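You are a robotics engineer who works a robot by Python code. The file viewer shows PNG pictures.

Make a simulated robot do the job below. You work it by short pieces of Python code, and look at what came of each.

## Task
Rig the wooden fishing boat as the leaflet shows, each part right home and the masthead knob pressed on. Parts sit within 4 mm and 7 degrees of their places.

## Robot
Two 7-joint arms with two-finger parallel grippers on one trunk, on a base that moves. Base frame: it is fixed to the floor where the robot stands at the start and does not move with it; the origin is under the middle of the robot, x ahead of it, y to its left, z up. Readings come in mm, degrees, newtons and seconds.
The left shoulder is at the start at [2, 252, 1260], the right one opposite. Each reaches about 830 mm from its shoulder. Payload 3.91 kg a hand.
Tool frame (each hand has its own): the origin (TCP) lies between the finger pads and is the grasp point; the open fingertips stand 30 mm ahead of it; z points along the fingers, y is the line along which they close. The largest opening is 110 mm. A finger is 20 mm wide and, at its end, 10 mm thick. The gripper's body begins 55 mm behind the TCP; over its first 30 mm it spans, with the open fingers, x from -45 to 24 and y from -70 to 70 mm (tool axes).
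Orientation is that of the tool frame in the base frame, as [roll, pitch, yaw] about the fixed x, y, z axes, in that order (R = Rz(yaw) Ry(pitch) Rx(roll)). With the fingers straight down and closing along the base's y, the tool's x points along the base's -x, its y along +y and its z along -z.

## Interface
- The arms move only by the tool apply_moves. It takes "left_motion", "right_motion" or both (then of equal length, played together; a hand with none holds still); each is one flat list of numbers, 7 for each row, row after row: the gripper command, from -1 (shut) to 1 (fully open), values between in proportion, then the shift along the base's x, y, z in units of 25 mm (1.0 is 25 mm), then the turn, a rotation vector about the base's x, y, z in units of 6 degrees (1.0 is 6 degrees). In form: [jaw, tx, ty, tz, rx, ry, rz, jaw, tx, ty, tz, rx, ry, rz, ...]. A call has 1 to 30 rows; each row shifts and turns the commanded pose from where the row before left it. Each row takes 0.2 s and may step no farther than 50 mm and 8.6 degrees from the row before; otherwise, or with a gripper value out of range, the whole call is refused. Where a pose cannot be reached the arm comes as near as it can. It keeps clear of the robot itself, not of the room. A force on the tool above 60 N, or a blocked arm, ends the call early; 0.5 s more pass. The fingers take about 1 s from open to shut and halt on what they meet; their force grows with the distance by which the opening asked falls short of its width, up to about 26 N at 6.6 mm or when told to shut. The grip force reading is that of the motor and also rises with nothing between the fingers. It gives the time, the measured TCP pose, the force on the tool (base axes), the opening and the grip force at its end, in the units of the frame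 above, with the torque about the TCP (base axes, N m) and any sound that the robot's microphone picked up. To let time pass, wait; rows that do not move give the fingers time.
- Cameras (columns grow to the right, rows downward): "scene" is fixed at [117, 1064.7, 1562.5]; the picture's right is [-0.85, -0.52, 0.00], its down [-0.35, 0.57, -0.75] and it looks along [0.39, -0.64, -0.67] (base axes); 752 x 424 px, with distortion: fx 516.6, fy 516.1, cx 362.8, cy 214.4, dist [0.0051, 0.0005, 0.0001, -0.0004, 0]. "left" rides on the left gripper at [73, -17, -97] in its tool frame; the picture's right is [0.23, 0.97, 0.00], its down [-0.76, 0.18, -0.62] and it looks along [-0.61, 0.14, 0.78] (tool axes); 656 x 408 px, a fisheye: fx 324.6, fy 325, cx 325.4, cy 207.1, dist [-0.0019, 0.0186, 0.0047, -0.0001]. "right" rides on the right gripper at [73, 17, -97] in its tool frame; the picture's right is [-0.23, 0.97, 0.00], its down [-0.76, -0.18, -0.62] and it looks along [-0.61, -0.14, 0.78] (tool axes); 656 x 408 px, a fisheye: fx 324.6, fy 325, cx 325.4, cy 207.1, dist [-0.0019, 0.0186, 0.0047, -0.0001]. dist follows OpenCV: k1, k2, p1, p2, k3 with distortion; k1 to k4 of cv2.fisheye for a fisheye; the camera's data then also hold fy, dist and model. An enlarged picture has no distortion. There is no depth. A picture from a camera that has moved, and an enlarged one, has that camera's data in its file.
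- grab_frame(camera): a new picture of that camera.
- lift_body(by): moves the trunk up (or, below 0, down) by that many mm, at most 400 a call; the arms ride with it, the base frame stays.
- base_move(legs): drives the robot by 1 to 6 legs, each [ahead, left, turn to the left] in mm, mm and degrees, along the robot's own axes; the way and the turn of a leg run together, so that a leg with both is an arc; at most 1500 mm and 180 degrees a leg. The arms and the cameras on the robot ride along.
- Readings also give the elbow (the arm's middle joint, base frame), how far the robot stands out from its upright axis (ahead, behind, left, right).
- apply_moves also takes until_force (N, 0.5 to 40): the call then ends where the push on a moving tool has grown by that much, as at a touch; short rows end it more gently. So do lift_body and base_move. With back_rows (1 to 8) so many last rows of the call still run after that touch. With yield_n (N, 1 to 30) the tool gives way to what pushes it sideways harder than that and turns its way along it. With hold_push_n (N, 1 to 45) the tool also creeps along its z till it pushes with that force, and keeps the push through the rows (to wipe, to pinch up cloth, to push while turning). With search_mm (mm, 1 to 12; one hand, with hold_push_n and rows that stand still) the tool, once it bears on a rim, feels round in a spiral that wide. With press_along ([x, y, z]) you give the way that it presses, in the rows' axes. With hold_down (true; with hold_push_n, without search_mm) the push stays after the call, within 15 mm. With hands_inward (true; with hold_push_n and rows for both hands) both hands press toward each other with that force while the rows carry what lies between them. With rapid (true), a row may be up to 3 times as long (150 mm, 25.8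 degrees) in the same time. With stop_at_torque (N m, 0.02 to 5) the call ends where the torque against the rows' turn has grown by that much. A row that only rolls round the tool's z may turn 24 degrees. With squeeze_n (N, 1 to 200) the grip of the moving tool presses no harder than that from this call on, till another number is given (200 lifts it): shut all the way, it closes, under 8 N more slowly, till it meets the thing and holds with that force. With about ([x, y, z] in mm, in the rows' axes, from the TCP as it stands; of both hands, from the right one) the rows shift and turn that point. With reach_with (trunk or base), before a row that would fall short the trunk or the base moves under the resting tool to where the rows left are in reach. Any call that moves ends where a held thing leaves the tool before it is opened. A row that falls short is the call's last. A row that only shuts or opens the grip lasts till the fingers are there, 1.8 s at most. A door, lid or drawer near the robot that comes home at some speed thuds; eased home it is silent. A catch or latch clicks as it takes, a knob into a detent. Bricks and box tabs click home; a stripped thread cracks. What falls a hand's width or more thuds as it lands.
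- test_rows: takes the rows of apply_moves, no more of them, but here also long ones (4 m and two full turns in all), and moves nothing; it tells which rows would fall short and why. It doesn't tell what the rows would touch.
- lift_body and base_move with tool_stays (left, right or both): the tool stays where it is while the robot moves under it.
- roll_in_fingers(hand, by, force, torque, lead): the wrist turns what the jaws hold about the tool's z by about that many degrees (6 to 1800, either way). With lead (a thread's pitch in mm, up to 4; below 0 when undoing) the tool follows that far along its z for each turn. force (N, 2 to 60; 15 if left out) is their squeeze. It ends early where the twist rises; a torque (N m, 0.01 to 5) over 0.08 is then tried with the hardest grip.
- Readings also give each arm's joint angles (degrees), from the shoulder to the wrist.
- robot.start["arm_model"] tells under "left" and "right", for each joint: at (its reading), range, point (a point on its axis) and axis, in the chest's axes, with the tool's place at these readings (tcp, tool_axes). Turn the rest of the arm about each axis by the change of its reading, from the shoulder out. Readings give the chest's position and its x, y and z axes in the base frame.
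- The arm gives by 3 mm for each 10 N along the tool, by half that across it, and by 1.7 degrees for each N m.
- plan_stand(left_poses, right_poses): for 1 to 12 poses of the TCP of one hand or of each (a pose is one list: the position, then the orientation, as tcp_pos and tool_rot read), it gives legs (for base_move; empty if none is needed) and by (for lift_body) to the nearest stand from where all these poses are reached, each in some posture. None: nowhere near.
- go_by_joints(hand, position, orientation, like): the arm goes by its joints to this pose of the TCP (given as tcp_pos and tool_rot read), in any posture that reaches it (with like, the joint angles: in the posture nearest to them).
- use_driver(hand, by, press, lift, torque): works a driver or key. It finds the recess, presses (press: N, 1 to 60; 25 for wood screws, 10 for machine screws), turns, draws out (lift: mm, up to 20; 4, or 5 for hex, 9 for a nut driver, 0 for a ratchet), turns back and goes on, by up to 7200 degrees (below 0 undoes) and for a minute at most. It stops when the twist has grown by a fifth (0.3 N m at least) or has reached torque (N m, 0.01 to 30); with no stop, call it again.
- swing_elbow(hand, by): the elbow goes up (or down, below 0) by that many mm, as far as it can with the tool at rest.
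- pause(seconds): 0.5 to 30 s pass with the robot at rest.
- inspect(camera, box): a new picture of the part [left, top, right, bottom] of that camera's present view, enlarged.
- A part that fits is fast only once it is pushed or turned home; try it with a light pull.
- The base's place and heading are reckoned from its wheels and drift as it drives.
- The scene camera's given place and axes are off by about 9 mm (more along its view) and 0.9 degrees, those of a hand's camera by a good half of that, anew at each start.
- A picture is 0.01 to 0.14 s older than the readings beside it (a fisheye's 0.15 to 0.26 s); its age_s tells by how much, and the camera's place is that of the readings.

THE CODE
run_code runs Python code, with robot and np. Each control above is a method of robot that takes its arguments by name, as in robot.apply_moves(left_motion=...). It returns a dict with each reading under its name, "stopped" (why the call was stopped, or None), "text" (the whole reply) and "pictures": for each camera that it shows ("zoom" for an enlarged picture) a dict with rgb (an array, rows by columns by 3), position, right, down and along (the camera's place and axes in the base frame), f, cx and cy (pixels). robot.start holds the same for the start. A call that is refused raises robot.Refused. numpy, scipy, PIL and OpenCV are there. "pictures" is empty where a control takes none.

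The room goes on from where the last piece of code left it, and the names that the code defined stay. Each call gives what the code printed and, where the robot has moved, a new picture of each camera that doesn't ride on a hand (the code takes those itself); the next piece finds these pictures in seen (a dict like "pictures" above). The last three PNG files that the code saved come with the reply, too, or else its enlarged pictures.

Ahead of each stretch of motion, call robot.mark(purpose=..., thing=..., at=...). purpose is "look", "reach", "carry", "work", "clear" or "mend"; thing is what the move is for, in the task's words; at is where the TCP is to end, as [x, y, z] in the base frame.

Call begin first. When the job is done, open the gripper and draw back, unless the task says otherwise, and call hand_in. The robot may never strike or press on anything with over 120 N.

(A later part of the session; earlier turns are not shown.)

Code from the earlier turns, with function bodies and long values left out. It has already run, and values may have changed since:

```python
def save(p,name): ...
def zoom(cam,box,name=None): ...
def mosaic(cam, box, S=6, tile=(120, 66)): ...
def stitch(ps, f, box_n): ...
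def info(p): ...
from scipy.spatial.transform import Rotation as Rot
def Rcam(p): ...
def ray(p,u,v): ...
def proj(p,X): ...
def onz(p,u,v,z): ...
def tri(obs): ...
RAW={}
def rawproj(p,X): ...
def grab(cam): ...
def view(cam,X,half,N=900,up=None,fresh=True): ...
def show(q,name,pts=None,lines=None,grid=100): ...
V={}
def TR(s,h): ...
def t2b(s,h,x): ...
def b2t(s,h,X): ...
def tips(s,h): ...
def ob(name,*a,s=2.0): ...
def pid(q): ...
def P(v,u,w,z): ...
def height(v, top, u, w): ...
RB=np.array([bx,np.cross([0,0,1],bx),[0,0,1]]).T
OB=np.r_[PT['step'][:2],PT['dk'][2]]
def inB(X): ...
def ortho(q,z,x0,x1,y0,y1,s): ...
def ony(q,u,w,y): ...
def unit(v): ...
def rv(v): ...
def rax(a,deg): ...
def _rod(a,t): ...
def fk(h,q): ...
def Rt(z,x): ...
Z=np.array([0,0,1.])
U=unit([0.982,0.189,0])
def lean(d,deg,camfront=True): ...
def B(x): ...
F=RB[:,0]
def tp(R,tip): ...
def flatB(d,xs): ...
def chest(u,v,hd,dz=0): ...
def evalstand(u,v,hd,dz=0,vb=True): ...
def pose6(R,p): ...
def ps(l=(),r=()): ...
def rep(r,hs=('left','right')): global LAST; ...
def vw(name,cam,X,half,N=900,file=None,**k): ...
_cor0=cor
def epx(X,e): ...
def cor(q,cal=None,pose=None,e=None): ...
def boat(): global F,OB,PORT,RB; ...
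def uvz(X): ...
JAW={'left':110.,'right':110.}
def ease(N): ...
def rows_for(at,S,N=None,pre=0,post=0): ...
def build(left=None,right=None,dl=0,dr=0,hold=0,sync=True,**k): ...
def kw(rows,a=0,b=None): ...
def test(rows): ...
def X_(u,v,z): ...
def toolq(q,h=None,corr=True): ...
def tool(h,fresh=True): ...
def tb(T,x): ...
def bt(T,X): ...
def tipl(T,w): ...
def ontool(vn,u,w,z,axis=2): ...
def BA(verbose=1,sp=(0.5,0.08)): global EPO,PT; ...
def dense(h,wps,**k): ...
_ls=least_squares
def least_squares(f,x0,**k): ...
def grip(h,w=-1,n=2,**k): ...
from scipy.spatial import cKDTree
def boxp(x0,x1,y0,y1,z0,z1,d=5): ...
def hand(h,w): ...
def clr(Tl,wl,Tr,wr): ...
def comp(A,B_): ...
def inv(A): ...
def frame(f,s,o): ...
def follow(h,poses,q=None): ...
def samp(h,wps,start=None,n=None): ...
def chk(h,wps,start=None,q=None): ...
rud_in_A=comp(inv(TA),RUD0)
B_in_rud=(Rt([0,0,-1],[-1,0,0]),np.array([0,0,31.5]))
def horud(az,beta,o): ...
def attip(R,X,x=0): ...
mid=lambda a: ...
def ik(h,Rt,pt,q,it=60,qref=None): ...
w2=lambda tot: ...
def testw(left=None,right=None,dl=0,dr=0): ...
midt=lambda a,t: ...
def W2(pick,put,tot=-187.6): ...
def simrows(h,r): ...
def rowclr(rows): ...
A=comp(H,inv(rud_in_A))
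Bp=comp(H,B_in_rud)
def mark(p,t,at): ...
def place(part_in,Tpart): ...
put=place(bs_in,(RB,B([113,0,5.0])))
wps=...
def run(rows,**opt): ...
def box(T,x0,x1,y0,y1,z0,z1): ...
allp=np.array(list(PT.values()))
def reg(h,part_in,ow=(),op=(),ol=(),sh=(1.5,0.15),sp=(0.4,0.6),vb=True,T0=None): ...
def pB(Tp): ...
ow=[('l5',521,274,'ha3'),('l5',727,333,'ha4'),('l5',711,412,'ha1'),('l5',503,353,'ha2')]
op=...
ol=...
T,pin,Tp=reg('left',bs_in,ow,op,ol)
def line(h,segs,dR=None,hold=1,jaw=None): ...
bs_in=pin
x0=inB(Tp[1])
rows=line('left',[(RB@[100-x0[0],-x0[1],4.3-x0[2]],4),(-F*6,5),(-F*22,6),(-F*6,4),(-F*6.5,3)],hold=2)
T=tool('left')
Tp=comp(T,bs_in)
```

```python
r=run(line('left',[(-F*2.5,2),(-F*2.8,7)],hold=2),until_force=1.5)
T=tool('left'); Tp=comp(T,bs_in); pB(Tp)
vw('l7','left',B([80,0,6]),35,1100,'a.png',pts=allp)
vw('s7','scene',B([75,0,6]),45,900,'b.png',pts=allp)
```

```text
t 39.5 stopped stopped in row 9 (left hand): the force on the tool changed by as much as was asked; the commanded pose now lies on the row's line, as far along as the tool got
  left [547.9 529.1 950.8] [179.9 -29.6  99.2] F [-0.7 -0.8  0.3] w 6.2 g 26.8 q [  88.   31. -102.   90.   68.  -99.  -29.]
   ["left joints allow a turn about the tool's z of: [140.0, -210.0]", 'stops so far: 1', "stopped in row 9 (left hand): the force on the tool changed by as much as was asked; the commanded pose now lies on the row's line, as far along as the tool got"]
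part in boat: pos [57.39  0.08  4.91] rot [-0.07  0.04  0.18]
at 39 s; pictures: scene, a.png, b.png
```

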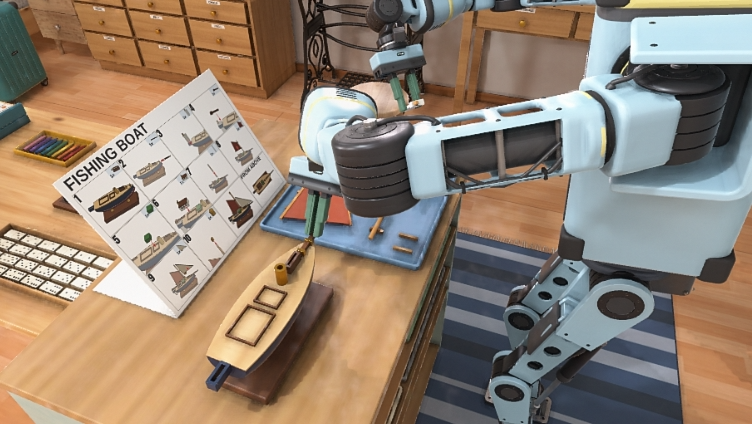

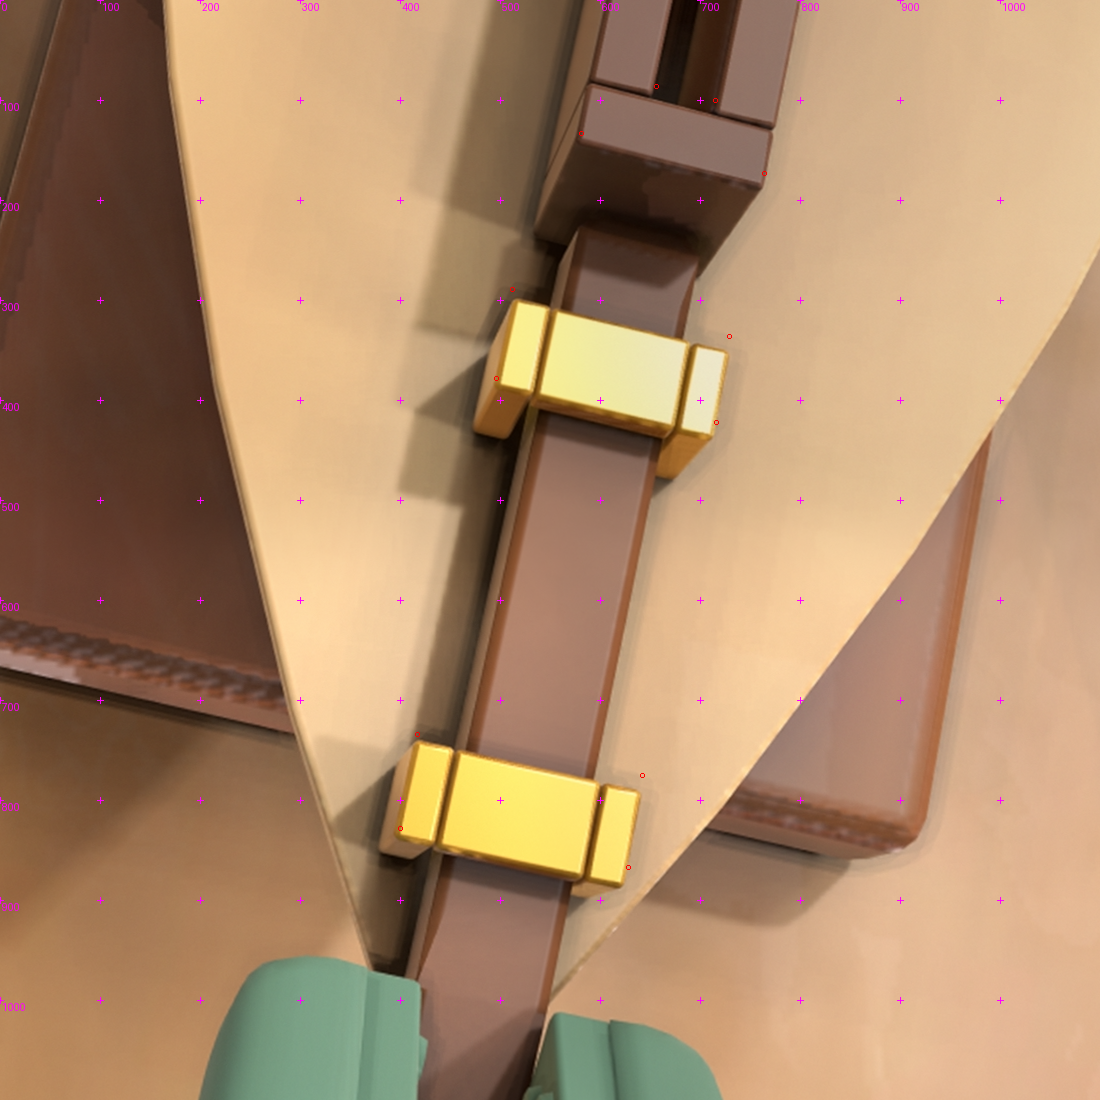

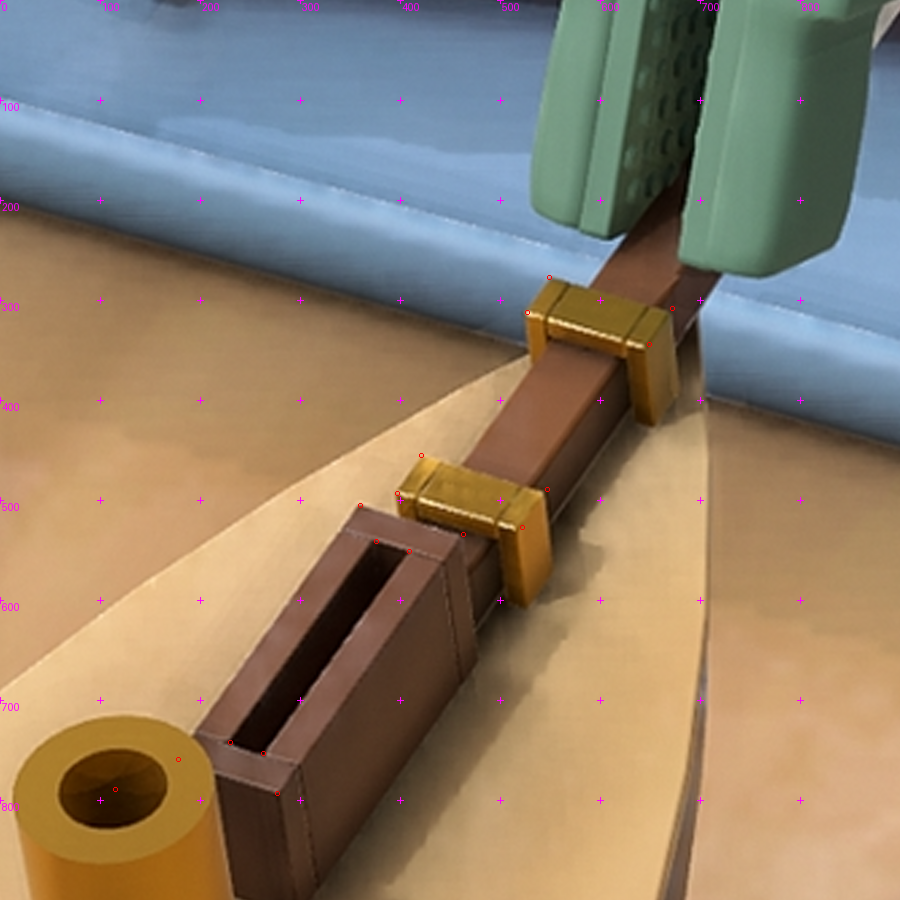

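```python
L='l7'
ob('ha3',L,414,741);ob('ha4',L,641,790);ob('ha1',L,623,886);ob('ha2',L,394,838);ob('hb3',L,516,299);ob('hb4',L,729,350);ob('hb1',L,712,438);ob('hb2',L,497,388)
ob('js1',L,762,186);ob('js2',L,580,137);ob('sl1',L,714,112);ob('sl2',L,652,96)
T=tool('left'); mark('clear','bowsprit',T[1]+Z*45)
grip('left',20,n=2)
Bpre=(Bp[0],Bp[1]-Bp[0][:,2]*32)
rows=build(left=[(T[0],T[1]+Z*40+F*8,24,22),(Bpre[0],Bpre[1]-Bpre[0][:,2]*20+Z*8,26),(Bpre[0],Bpre[1],26,15)],right=[A],dr=6,hold=2,sync=False,w=8.2)
test(rows); S_=rowclr(rows)
print([round(cKDTree(tb(l[:2],hand('left',l[2]))).query(tb(comp(r_[:2],rud_in_A),boxp(-15,15,-6,6,-58,25)))[0].min()) for l,r_ in zip(S_['left'],S_['right'])])
```

```text
t 40.2 stopped None
  left [547.9 529.1 950.8] [179.9 -29.6  99.2] F [ 0.1 -0.2  0.3] w 20.4 g 0.1 q [  88.   31. -102.   90.   68.  -99.  -29.]
   ["left joints allow a turn about the tool's z of: [140.0, -210.0]", 'stops so far: 1']
17 rows: every row is in reach
hand clearance [185, 183, 183, 183, 183, 168, 149, 112, 81, 68, 69, 69, 63, 53, 50, 50, 50]
[221, 227, 225, 220, 211, 198, 178, 143, 102, 53, 32, 29, 23, 14, 11, 11, 11]
at 40 s; pictures: scene
```

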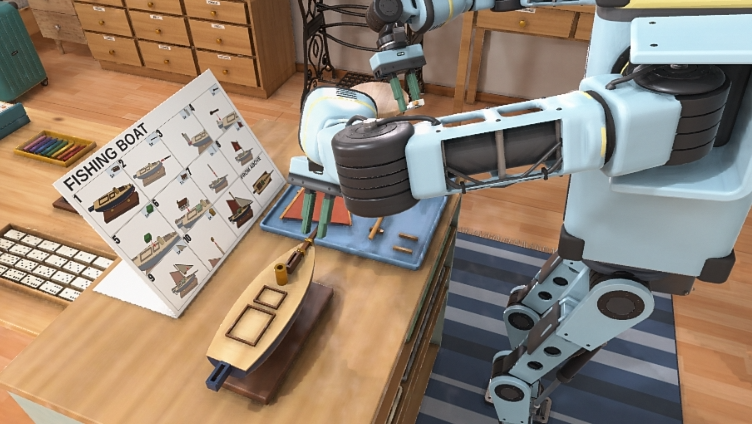

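```python
mark('reach','rudder',Bp[1]); r=run(rows)
def rudl(Tp): return box(Tp,-15.15,15.15,-5.65,5.65,0,11.7)+box(Tp,-11.4,-5.4,-3,3,11.7,24.6)+[tb(Tp,[[13.4,y,0],[13.4,y,-40.2],[5.8,y,-58],[-11,y,-58],[-13.4,y,-53.8],[-13.4,y,0]]) for y in (-3,3)]
TA=tool('right'); TB=tool('left'); Tp=comp(TA,rud_in_A); d=comp(inv(Tp),TB); print('B in rudder',d[1],np.degrees(Rot.from_matrix(d[0]@B_in_rud[0].T).as_rotvec()))
vw('l8','left',tb(Tp,[0,0,0]),50,1000,'a.png',lines=rudl(Tp)+tipl(TB,26))
vw('r8','right',tb(Tp,[0,0,0]),50,1000,'b.png',lines=rudl(Tp)+tipl(TB,26))
vw('s8','scene',B([110,0,6]),70,700,'c.png',pts=allp)
```

```text
t 43.7 stopped None
  left [ 494.6  291.7 1041.2] [130.2  -0.1  56.1] F [ 0.6  0.6 -0.7] w 25.2 g 0.1 q [ 81.  38. -94. 133.  28. -60. -26.]
  right [ 565.6  242.5 1001.8] [-179.8  -40.4  146.2] F [-0.3 -0.4 -0.6] w 25.9 g 17.8 q [ 77.  20. -77.  73. 111. -87.  94.]
   ["left joints allow a turn about the tool's z of: [210.0, -260.0]", "right joints allow a turn about the tool's z of: [80.0, -260.0]", 'stops so far: 1']
B in rudder [ 1.99 -0.07 64.85] [-0.24 -0.08  0.18]
at 44 s; pictures: scene, a.png, b.png, c.png
```

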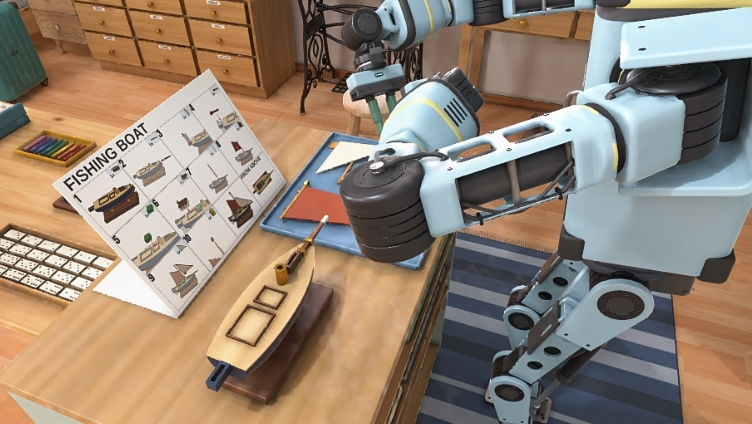

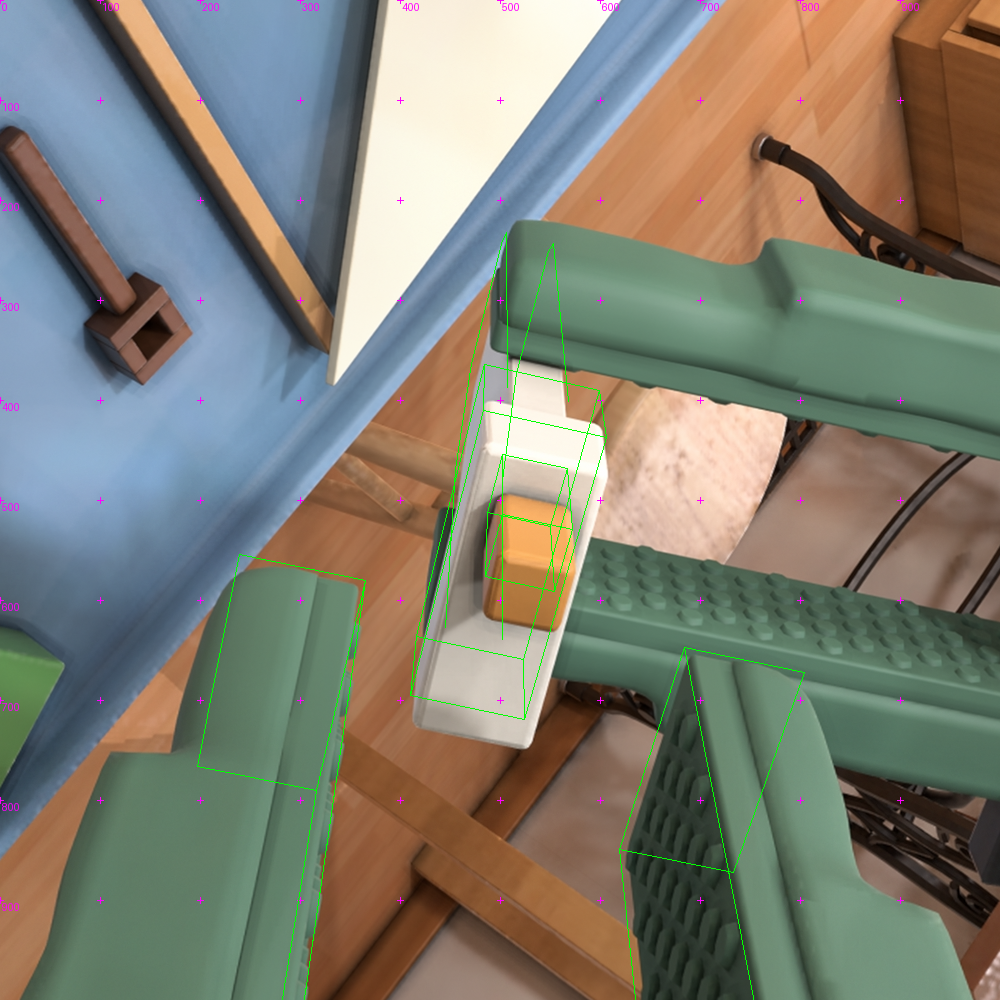

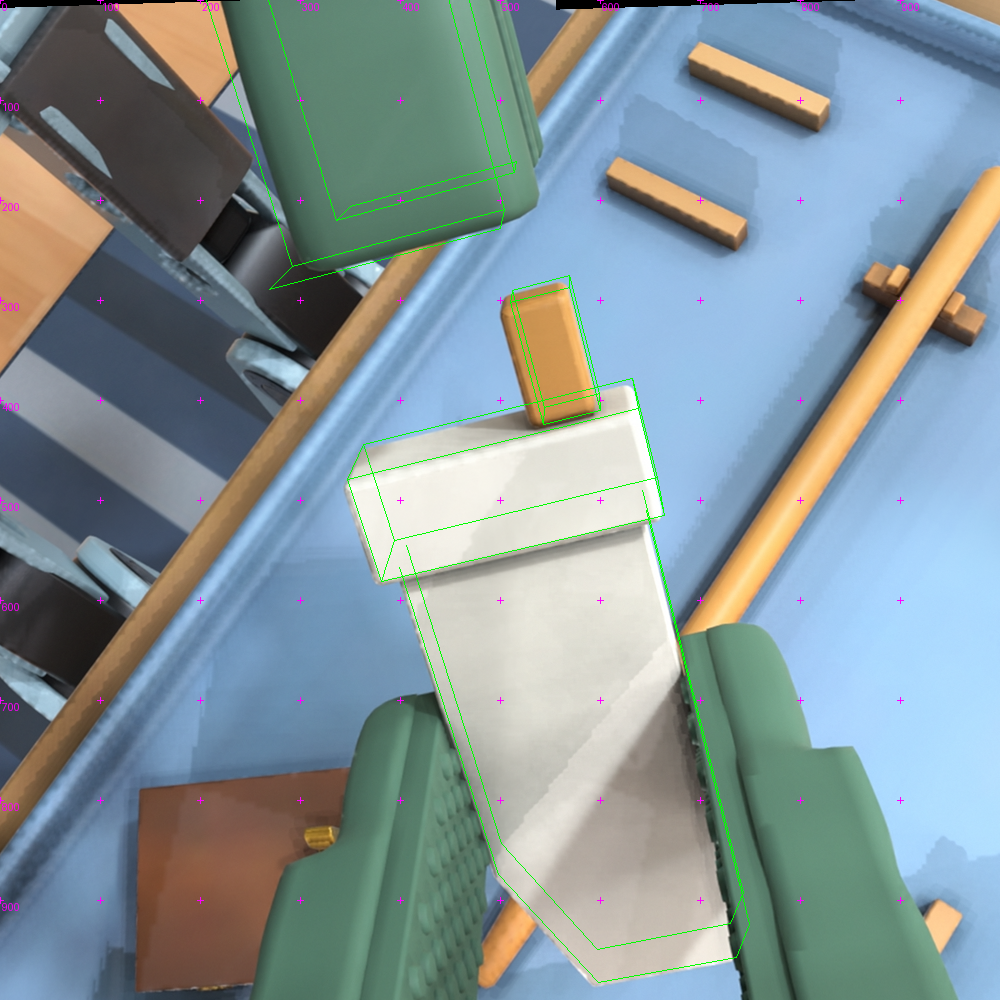

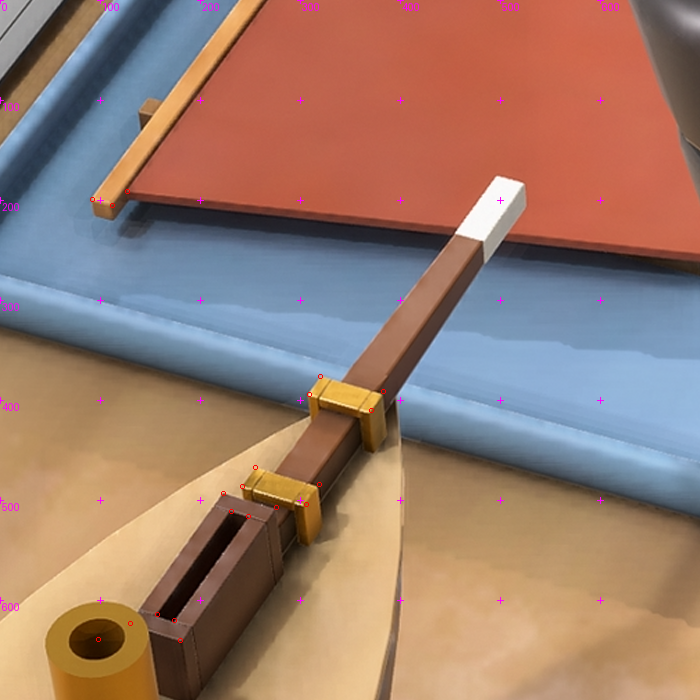

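```python
ow=[('l8',u,w,tb(Tp,x)) for u,w,x in [(486,443,[-15.15,-5.65,11.7]),(608,472,[-15.15,5.65,11.7]),(530,750,[15.15,5.65,11.7]),(412,724,[15.15,-5.65,11.7]),(487,400,[-15.15,-5.65,0]),(601,425,[-15.15,5.65,0])]]
TB2,_,_=reg('left',(np.eye(3),np.zeros(3)),ow,sh=(1.5,0.1))
d=comp(inv(Tp),TB2); print('B in rudder',d[1],np.degrees(Rot.from_matrix(d[0]@B_in_rud[0].T).as_rotvec()))
dd=Tp[0]@(np.array([0,0,32.0])-d[1]); print(uvz(dd))
rows=line('left',[(dd*0.7,3),(dd*0.3,3)],hold=1)
r=run(rows)
TB=tool('left'); vw('l9','left',tb(Tp,[0,0,0]),50,1000,'a.png',lines=tipl(TB,26)); vw('r9','right',tb(Tp,[0,0,0]),50,1000,'b.png',lines=rudl(Tp))
```

```text
hand corr [ 1.3   2.91 -0.82  0.01 -0.    0.01] in-hand corr [0. 0. 0. 0. 0. 0.] other [0. 0. 0.] 
res px [0, 2, 0, 0, -3, -1, 2, 2, 0, -2, 0, -2]
B in rudder [-1.14 -1.06 64.72] [-0.24 -0.06  0.18]
[ 17.46 -18.91 -20.27]
t 45.4 stopped None
  left [ 514.5  276.8 1022.4] [129.9   0.2  55.9] F [-0.9 -0.5 -0.9] w 25.2 g 0.2 q [ 79.  35. -95. 127.  26. -57. -27.]
   ["left joints allow a turn about the tool's z of: [220.0, -240.0]", 'stops so far: 1']
at 45 s; pictures: scene, a.png, b.png
```

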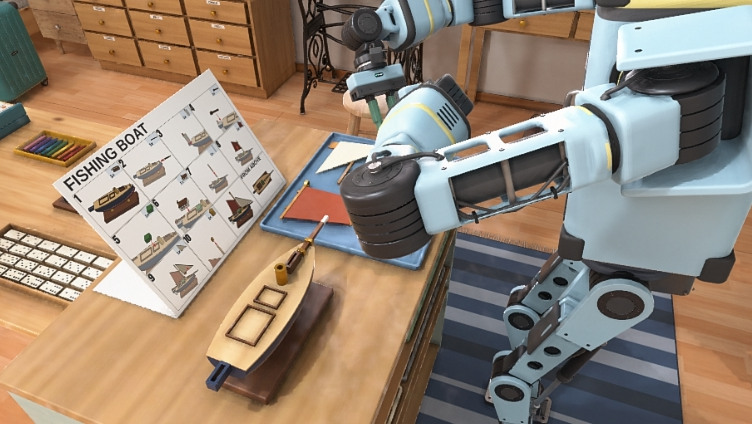

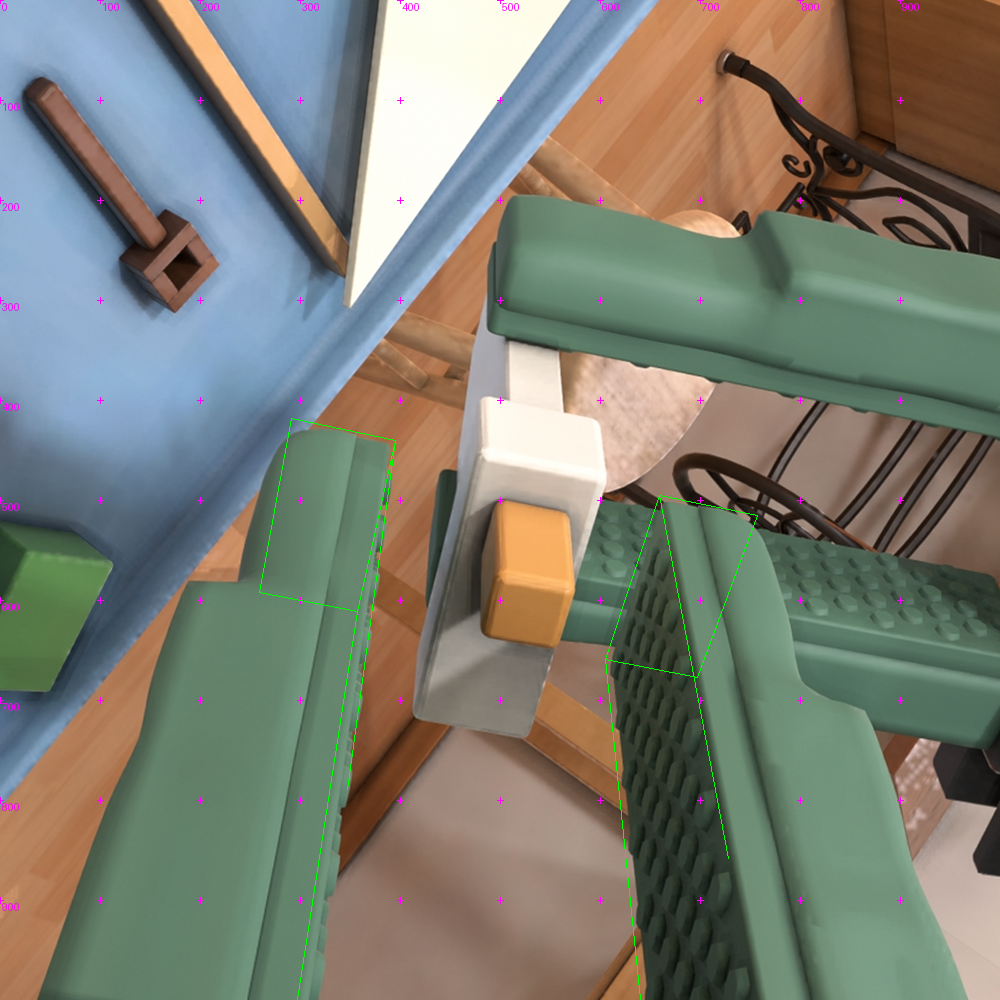

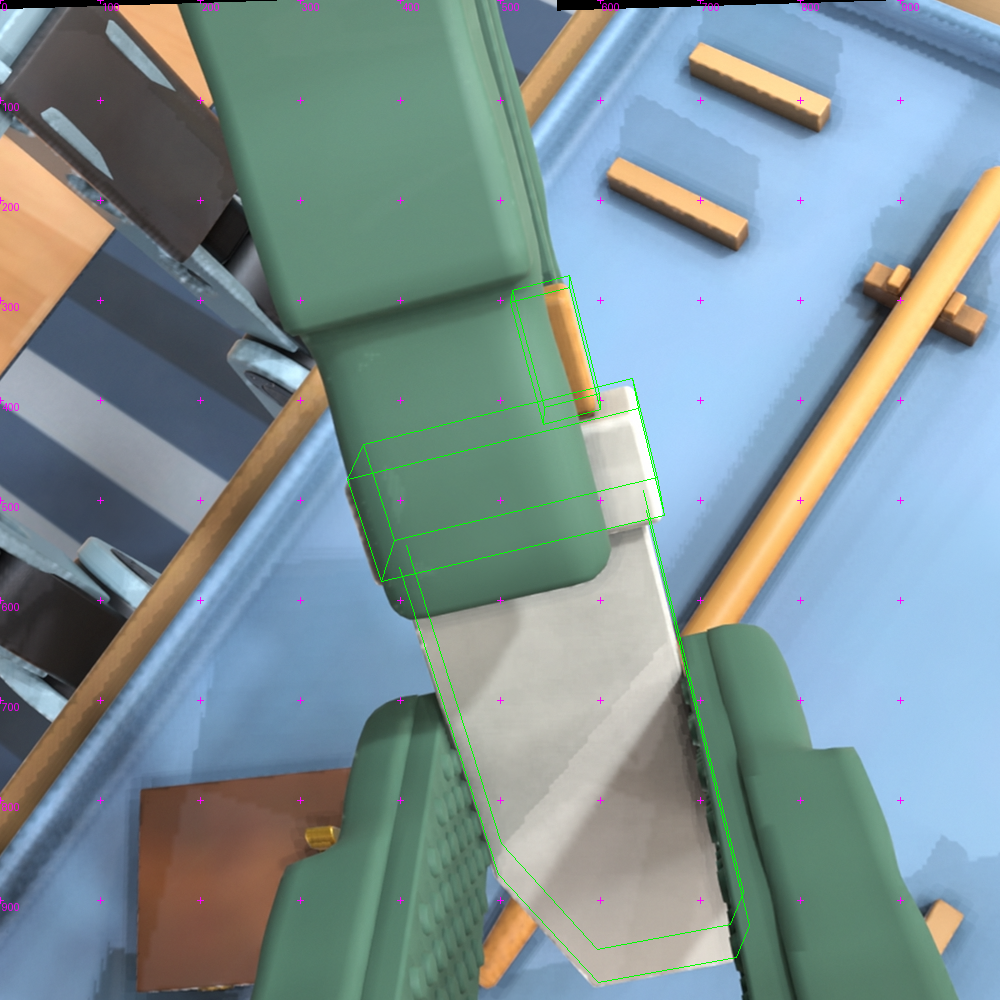

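```python
r=grip('left',n=2)
assert 8<r['left_gripper_width']<12.5
mark('clear','rudder',TA[1]-TA[0][:,2]*40)
r=grip('right',42,n=2)
TB=tool('left'); TA=tool('right')
rud_in_B=inv((B_in_rud[0],np.array([0,0,32.0])))
RUDH=(RB,B([-182.9,0,0.1]))
pre=place(rud_in_B,(RB,B([-182.9,0,64])))
PARK=(lean(-U,0),X_(470,-260,1060))
wl=[(TB[0],TB[1]-TB[0][:,2]*30+Z*5,None,25),(pre[0],X_(615,520,1080)),(pre[0],pre[1]+Z*25),(pre[0],pre[1],None,12)]
wr=[(TA[0],TA[1]-TA[0][:,2]*35,None,20),(PARK[0],PARK[1],70)]
rows=build(left=wl,right=wr,dl=2,hold=2,sync=False); test(rows); S_=rowclr(rows)
print([round(cKDTree(tb(r_[:2],hand('right',r_[2]))).query(tb(comp(l[:2],rud_in_B),boxp(-13.4,13.4,-3,3,-58,0)))[0].min()) for l,r_ in zip(S_['left'],S_['right'])][:8])
print([np.round(inB(tb(comp(l[:2],rud_in_B),[0,0,-58]))).tolist() for l in S_['left'][::2]])
```

```text
t 46.2 stopped None
  left [ 515.5  278.5 1022.1] [129.9   0.   55.6] F [0.1 0.2 1. ] w 11.0 g 25.7 q [ 79.  35. -95. 127.  26. -57. -27.]
   ["left joints allow a turn about the tool's z of: [220.0, -240.0]", 'stops so far: 1']
t 47.0 stopped None
  right [ 565.6  242.5 1001.6] [-179.8  -40.4  146.2] F [0.6 0.4 0.3] w 42.3 g 0.1 q [ 77.  20. -77.  73. 111. -87.  94.]
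   ["right joints allow a turn about the tool's z of: [80.0, -260.0]", 'stops so far: 1']
24 rows: every row is in reach
hand clearance [22, 24, 40, 72, 108, 157, 219, 287, 350, 418, 490, 558, 623, 679, 721, 758, 795, 828, 850, 863, 863, 863, 863, 863]
[6, 17, 29, 46, 98, 169, 245, 320]
[[420.0, -22.0, 44.0], [416.0, -26.0, 50.0], [363.0, -33.0, 64.0], [281.0, -27.0, 63.0], [196.0, -24.0, 63.0], [113.0, -23.0, 65.0], [33.0, -23.0, 67.0], [-41.0, -17.0, 58.0], [-114.0, -8.0, 44.0], [-169.0, -2.0, 28.0], [-183.0, -0.0, 9.0], [-183.0, -0.0, 6.0]]
at 47 s; pictures: scene
```

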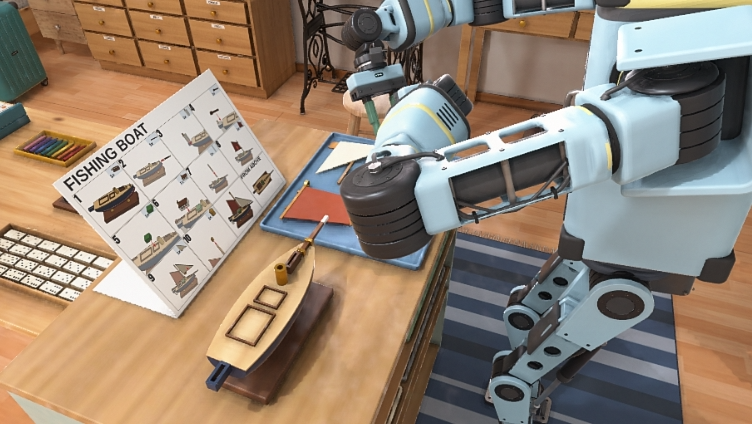

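```python
mark('carry','rudder',pre[1]); r=run(rows)
T=tool('left'); Tp=comp(T,rud_in_B); pB(Tp)
vw('l10','left',B([-183,0,25]),40,1100,'a.png',pts=allp,lines=rudl(Tp))
vw('s10','scene',B([-183,0,30]),55,1000,'b.png',pts=allp,lines=rudl(Tp))
```

```text
t 51.9 stopped None
  left [ 498.2  837.  1017.4] [179.9  -0.3  98.9] F [-0.6  0.  -0.3] w 11.0 g 25.6 q [ 93.  65. -94.  67.  91. -82. -90.]
  right [ 510.7 -168.1 1058.8] [-179.9    0.  -169.1] F [-1.   0.6  0.3] w 69.1 g 0.0 q [ 79.  88. -75. 124.  89. -89.  35.]
   ["left joints allow a turn about the tool's z of: [80.0, -260.0]", "right joints allow a turn about the tool's z of: [130.0, -200.0]", 'stops so far: 1']
part in boat: pos [-181.93    0.05   65.09] rot [-0.03  0.22 -0.29]
at 52 s; pictures: scene, a.png, b.png
```

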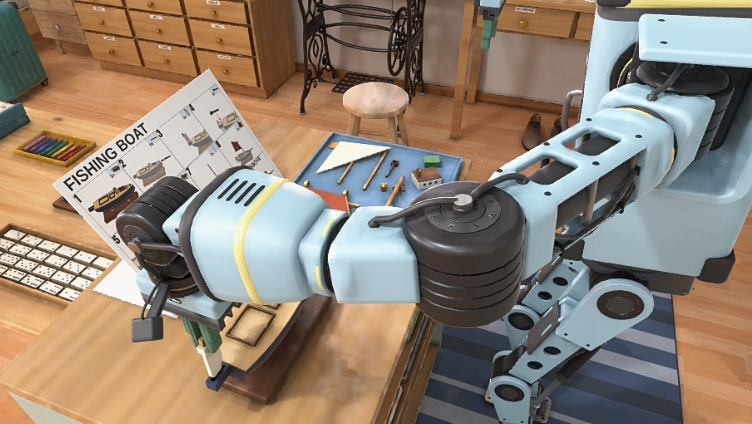

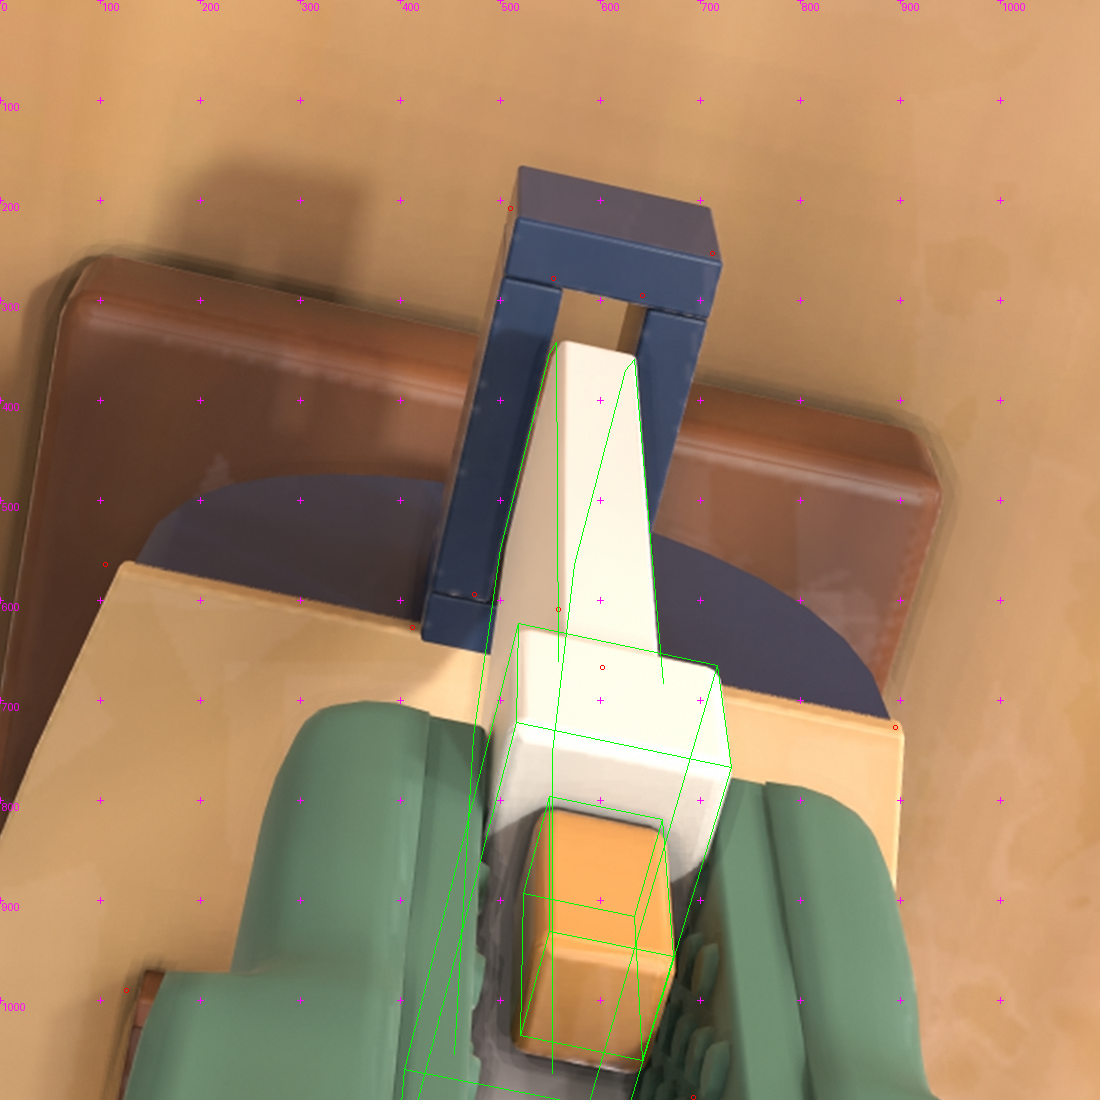

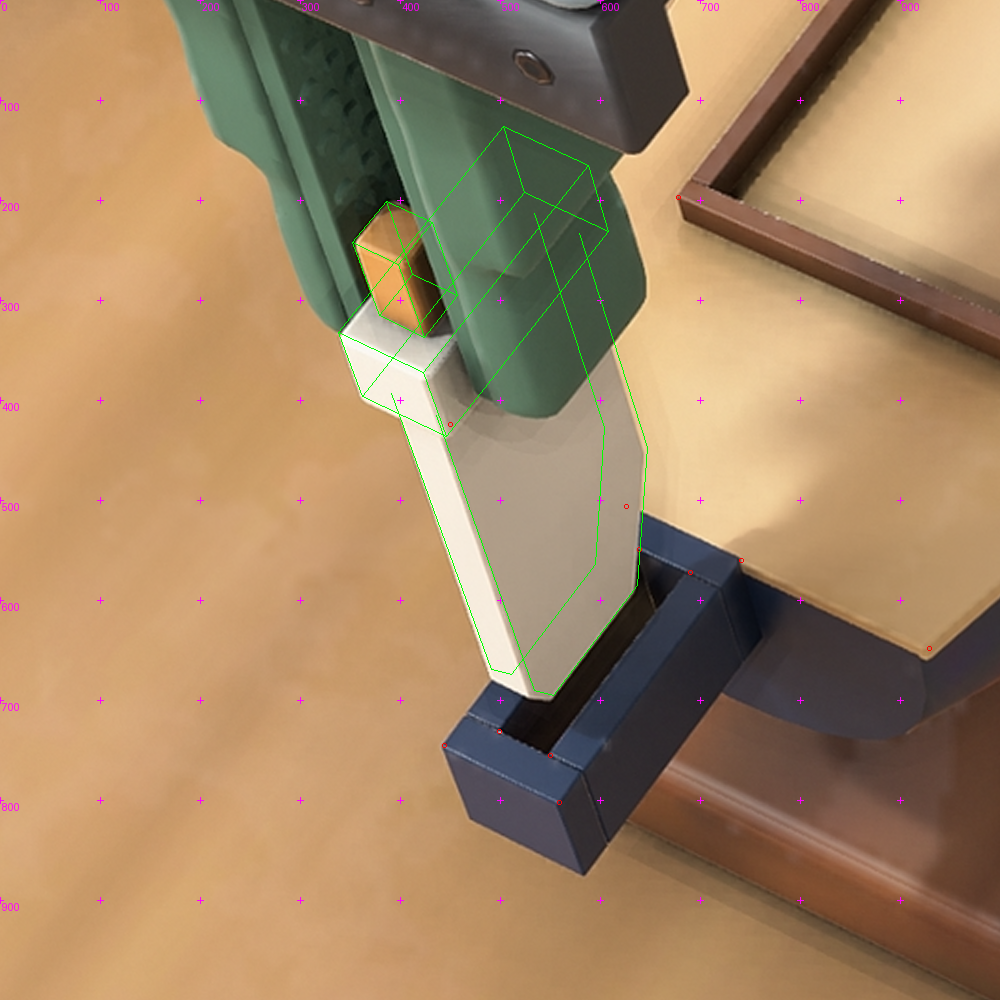

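```python
L='l10';S='s10'
ow=[(L,516,217,'tr3'),(L,722,262,'tr4'),(L,562,288,'rs3'),(L,648,307,'rs4'),(L,421,638,'tr2'),(L,121,570,'dk'),(L,903,733,'dk2')]
op=[(L,560,341,[-13.4,-3,-53.8]),(L,636,356,[-13.4,3,-53.8]),(L,518,627,[-15.15,-5.65,0]),(L,718,668,[-15.15,5.65,0]),(L,731,770,[-15.15,5.65,11.7]),
    (S,528,697,[-13.4,-3,-53.8]),(S,491,681,[-13.4,3,-53.8]),(S,551,699,[-11,-3,-58]),(S,636,592,[5.8,-3,-58]),(S,645,450,[13.4,-3,-40.2]),(S,338,335,[-15.15,5.65,11.7]),(S,361,401,[-15.15,5.65,0]),(S,446,441,[-15.15,-5.65,0])]
T,pin,Tp=reg('left',rud_in_B,ow,op,sp=(0.8,0.8)); pB(Tp); print(inB(tb(Tp,[0,0,-56])))
print([inB(PT[n]) for n in ('rs1','rs2','rs3','rs4')])
```

```text
hand corr [-0.94  0.79  0.8  -0.05  0.05 -0.07] in-hand corr [0.01 0.11 0.14 0.1  0.35 0.37] other [0. 0. 0.] 
res px [3, 2, -1, 1, 0, 0, 2, -2, 0, -3, -5, 2, -1, 1, -1, -1, 1, 1, 1, -1, 0, -1, 0, 1, 4, -1, -2, -6, 0, 2, -1, -1, 0, 2, 0, 0, 0, -1, 0, -1]
part in boat: pos [-182.83   -0.69   66.03] rot [0.01 0.54 0.01]
[-183.36   -0.68   10.04]
[array([-169.02,    3.43,    0.12]), array([-168.81,   -3.66,    0.12]), array([-196.93,   -3.47,    0.12]), array([-197.09,    3.7 ,    0.12])]
at 52 s; pictures: none, as the robot has not moved
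```

```python
def delta(T,pin,target):
    Tn=place(pin,target); return Tn[1]-T[1],np.degrees(Rot.from_matrix(Tn[0]@T[0].T).as_rotvec())
rud_in_B=pin
d,w=delta(T,pin,(RB,B([-182.96,0,60.5])))
mark('carry','rudder',place(pin,RUDH)[1])
r=run(line('left',[(d,3),(-Z*7.5,5),(-Z*16,5),(-Z*33,7),(-Z*2.5,2),(-Z*3.0,5)],dR=w,hold=2),until_force=3)
T=tool('left'); Tp=comp(T,rud_in_B); pB(Tp)
vw('l11','left',B([-183,0,5]),35,900,'a.png',pts=allp,lines=rudl(RUDH))
vw('s11','scene',B([-183,0,0]),50,900,'b.png',pts=allp,lines=rudl(RUDH)[:12])
```

```text
t 57.7 stopped stopped in row 27 (left hand): the force on the tool changed by as much as was asked; the commanded pose now lies on the row's line, as far along as the tool got
  left [499.6 837.9 953.4] [180.    0.2  99.2] F [-0.4  1.  -0.6] w 11.0 g 26.4 q [ 85.  62. -94.  62.  92. -75. -91.]
   ["left joints allow a turn about the tool's z of: [80.0, -260.0]", 'stops so far: 1', "stopped in row 27 (left hand): the force on the tool changed by as much as was asked; the commanded pose now lies on the row's line, as far along as the tool got"]
part in boat: pos [-181.28    0.02    2.32] rot [ 0.19 -0.01  0.48]
at 58 s; pictures: scene, a.png, b.png
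```

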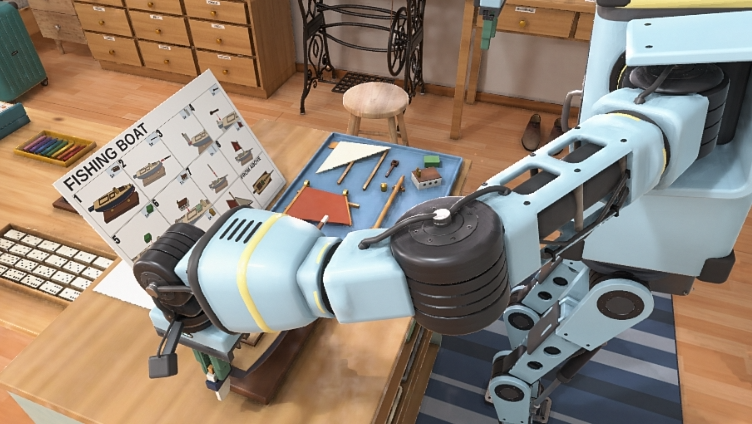

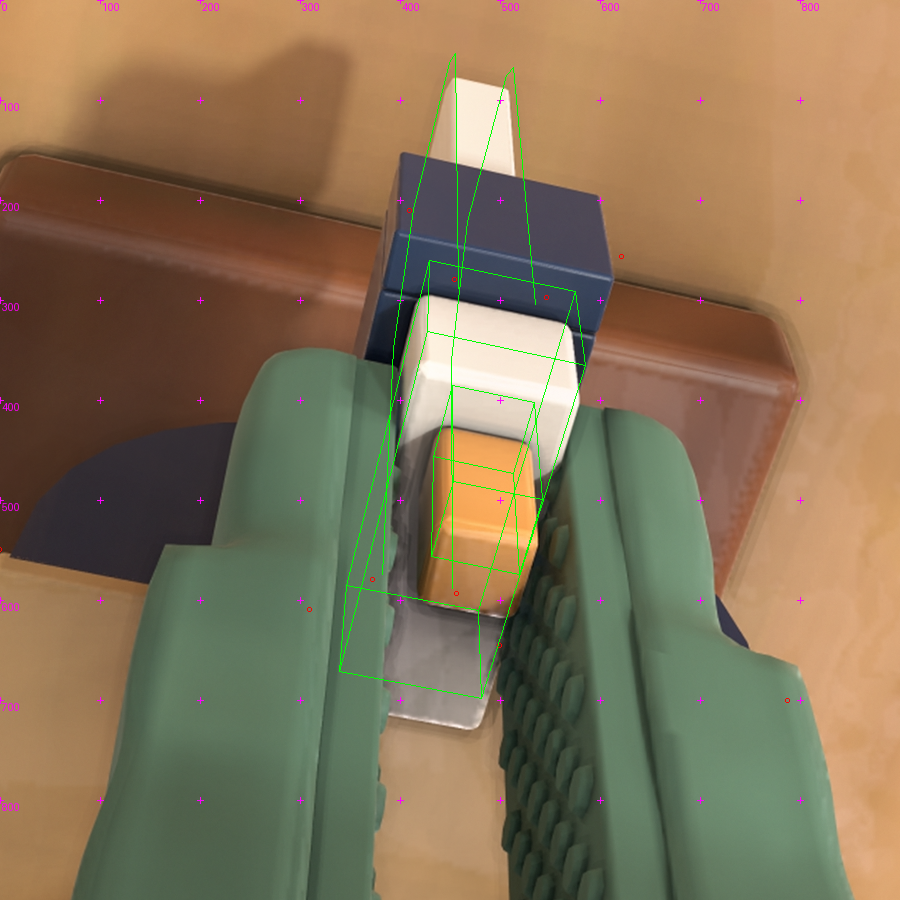

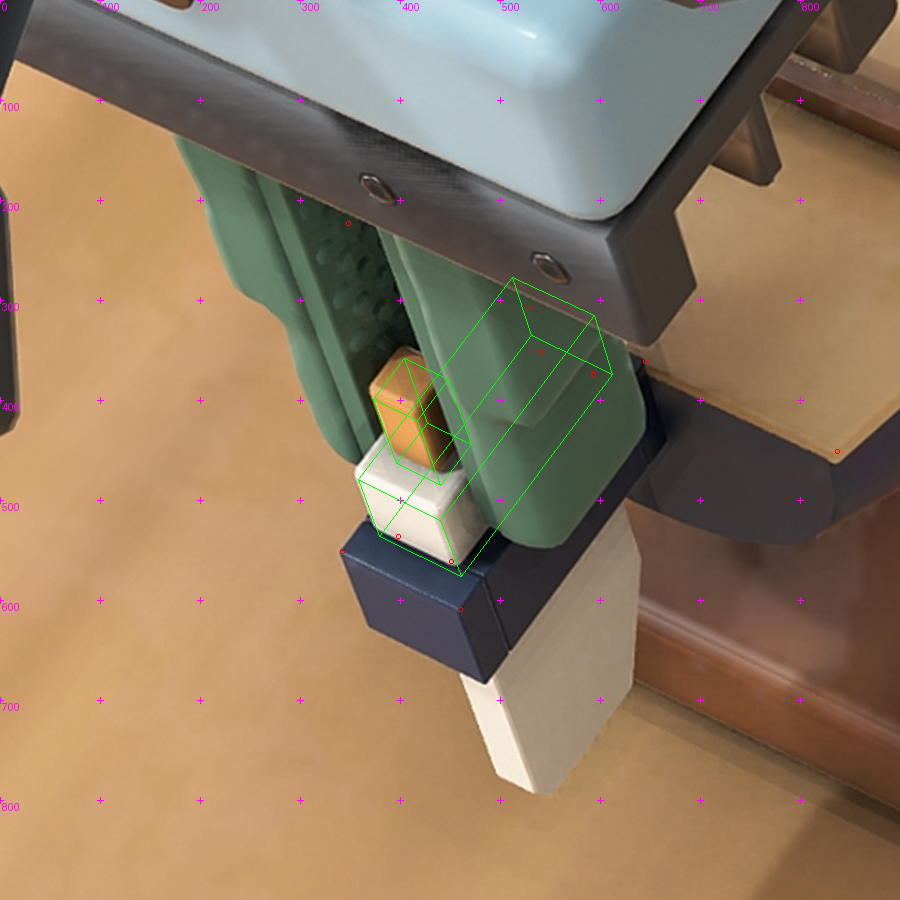

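```python
r=run(line('left',[(-Z*1.6,3)],hold=2))
T=tool('left'); mark('clear','rudder',T[1]+Z*50)
r=grip('left',24,n=2)
vw('s12','scene',B([-183,0,0]),50,900,'b.png',pts=allp,lines=rudl(RUDH)[:12])
vw('l12','left',B([-183,0,5]),35,900,'a.png',pts=allp)
vw('s12t','scene',PT['t1']+[0,25,0],45,900,'c.png',pts=allp)
```

```text
t 59.5 stopped None
  left [498.  836.8 950.6] [179.9   0.2  99.2] F [-0.4  1.   4.5] w 11.0 g 26.1 q [ 85.  62. -94.  62.  92. -75. -91.]
   ["left joints allow a turn about the tool's z of: [80.0, -260.0]", 'stops so far: 1']
t 60.3 stopped None
  left [498.3 836.5 950.3] [179.9   0.2  99.2] F [ 0.1 -0.5 -1.1] w 24.1 g 0.1 q [ 84.  62. -94.  62.  92. -74. -91.]
   ["left joints allow a turn about the tool's z of: [80.0, -260.0]", 'stops so far: 1']
at 60 s; pictures: scene, b.png, a.png, c.png
```

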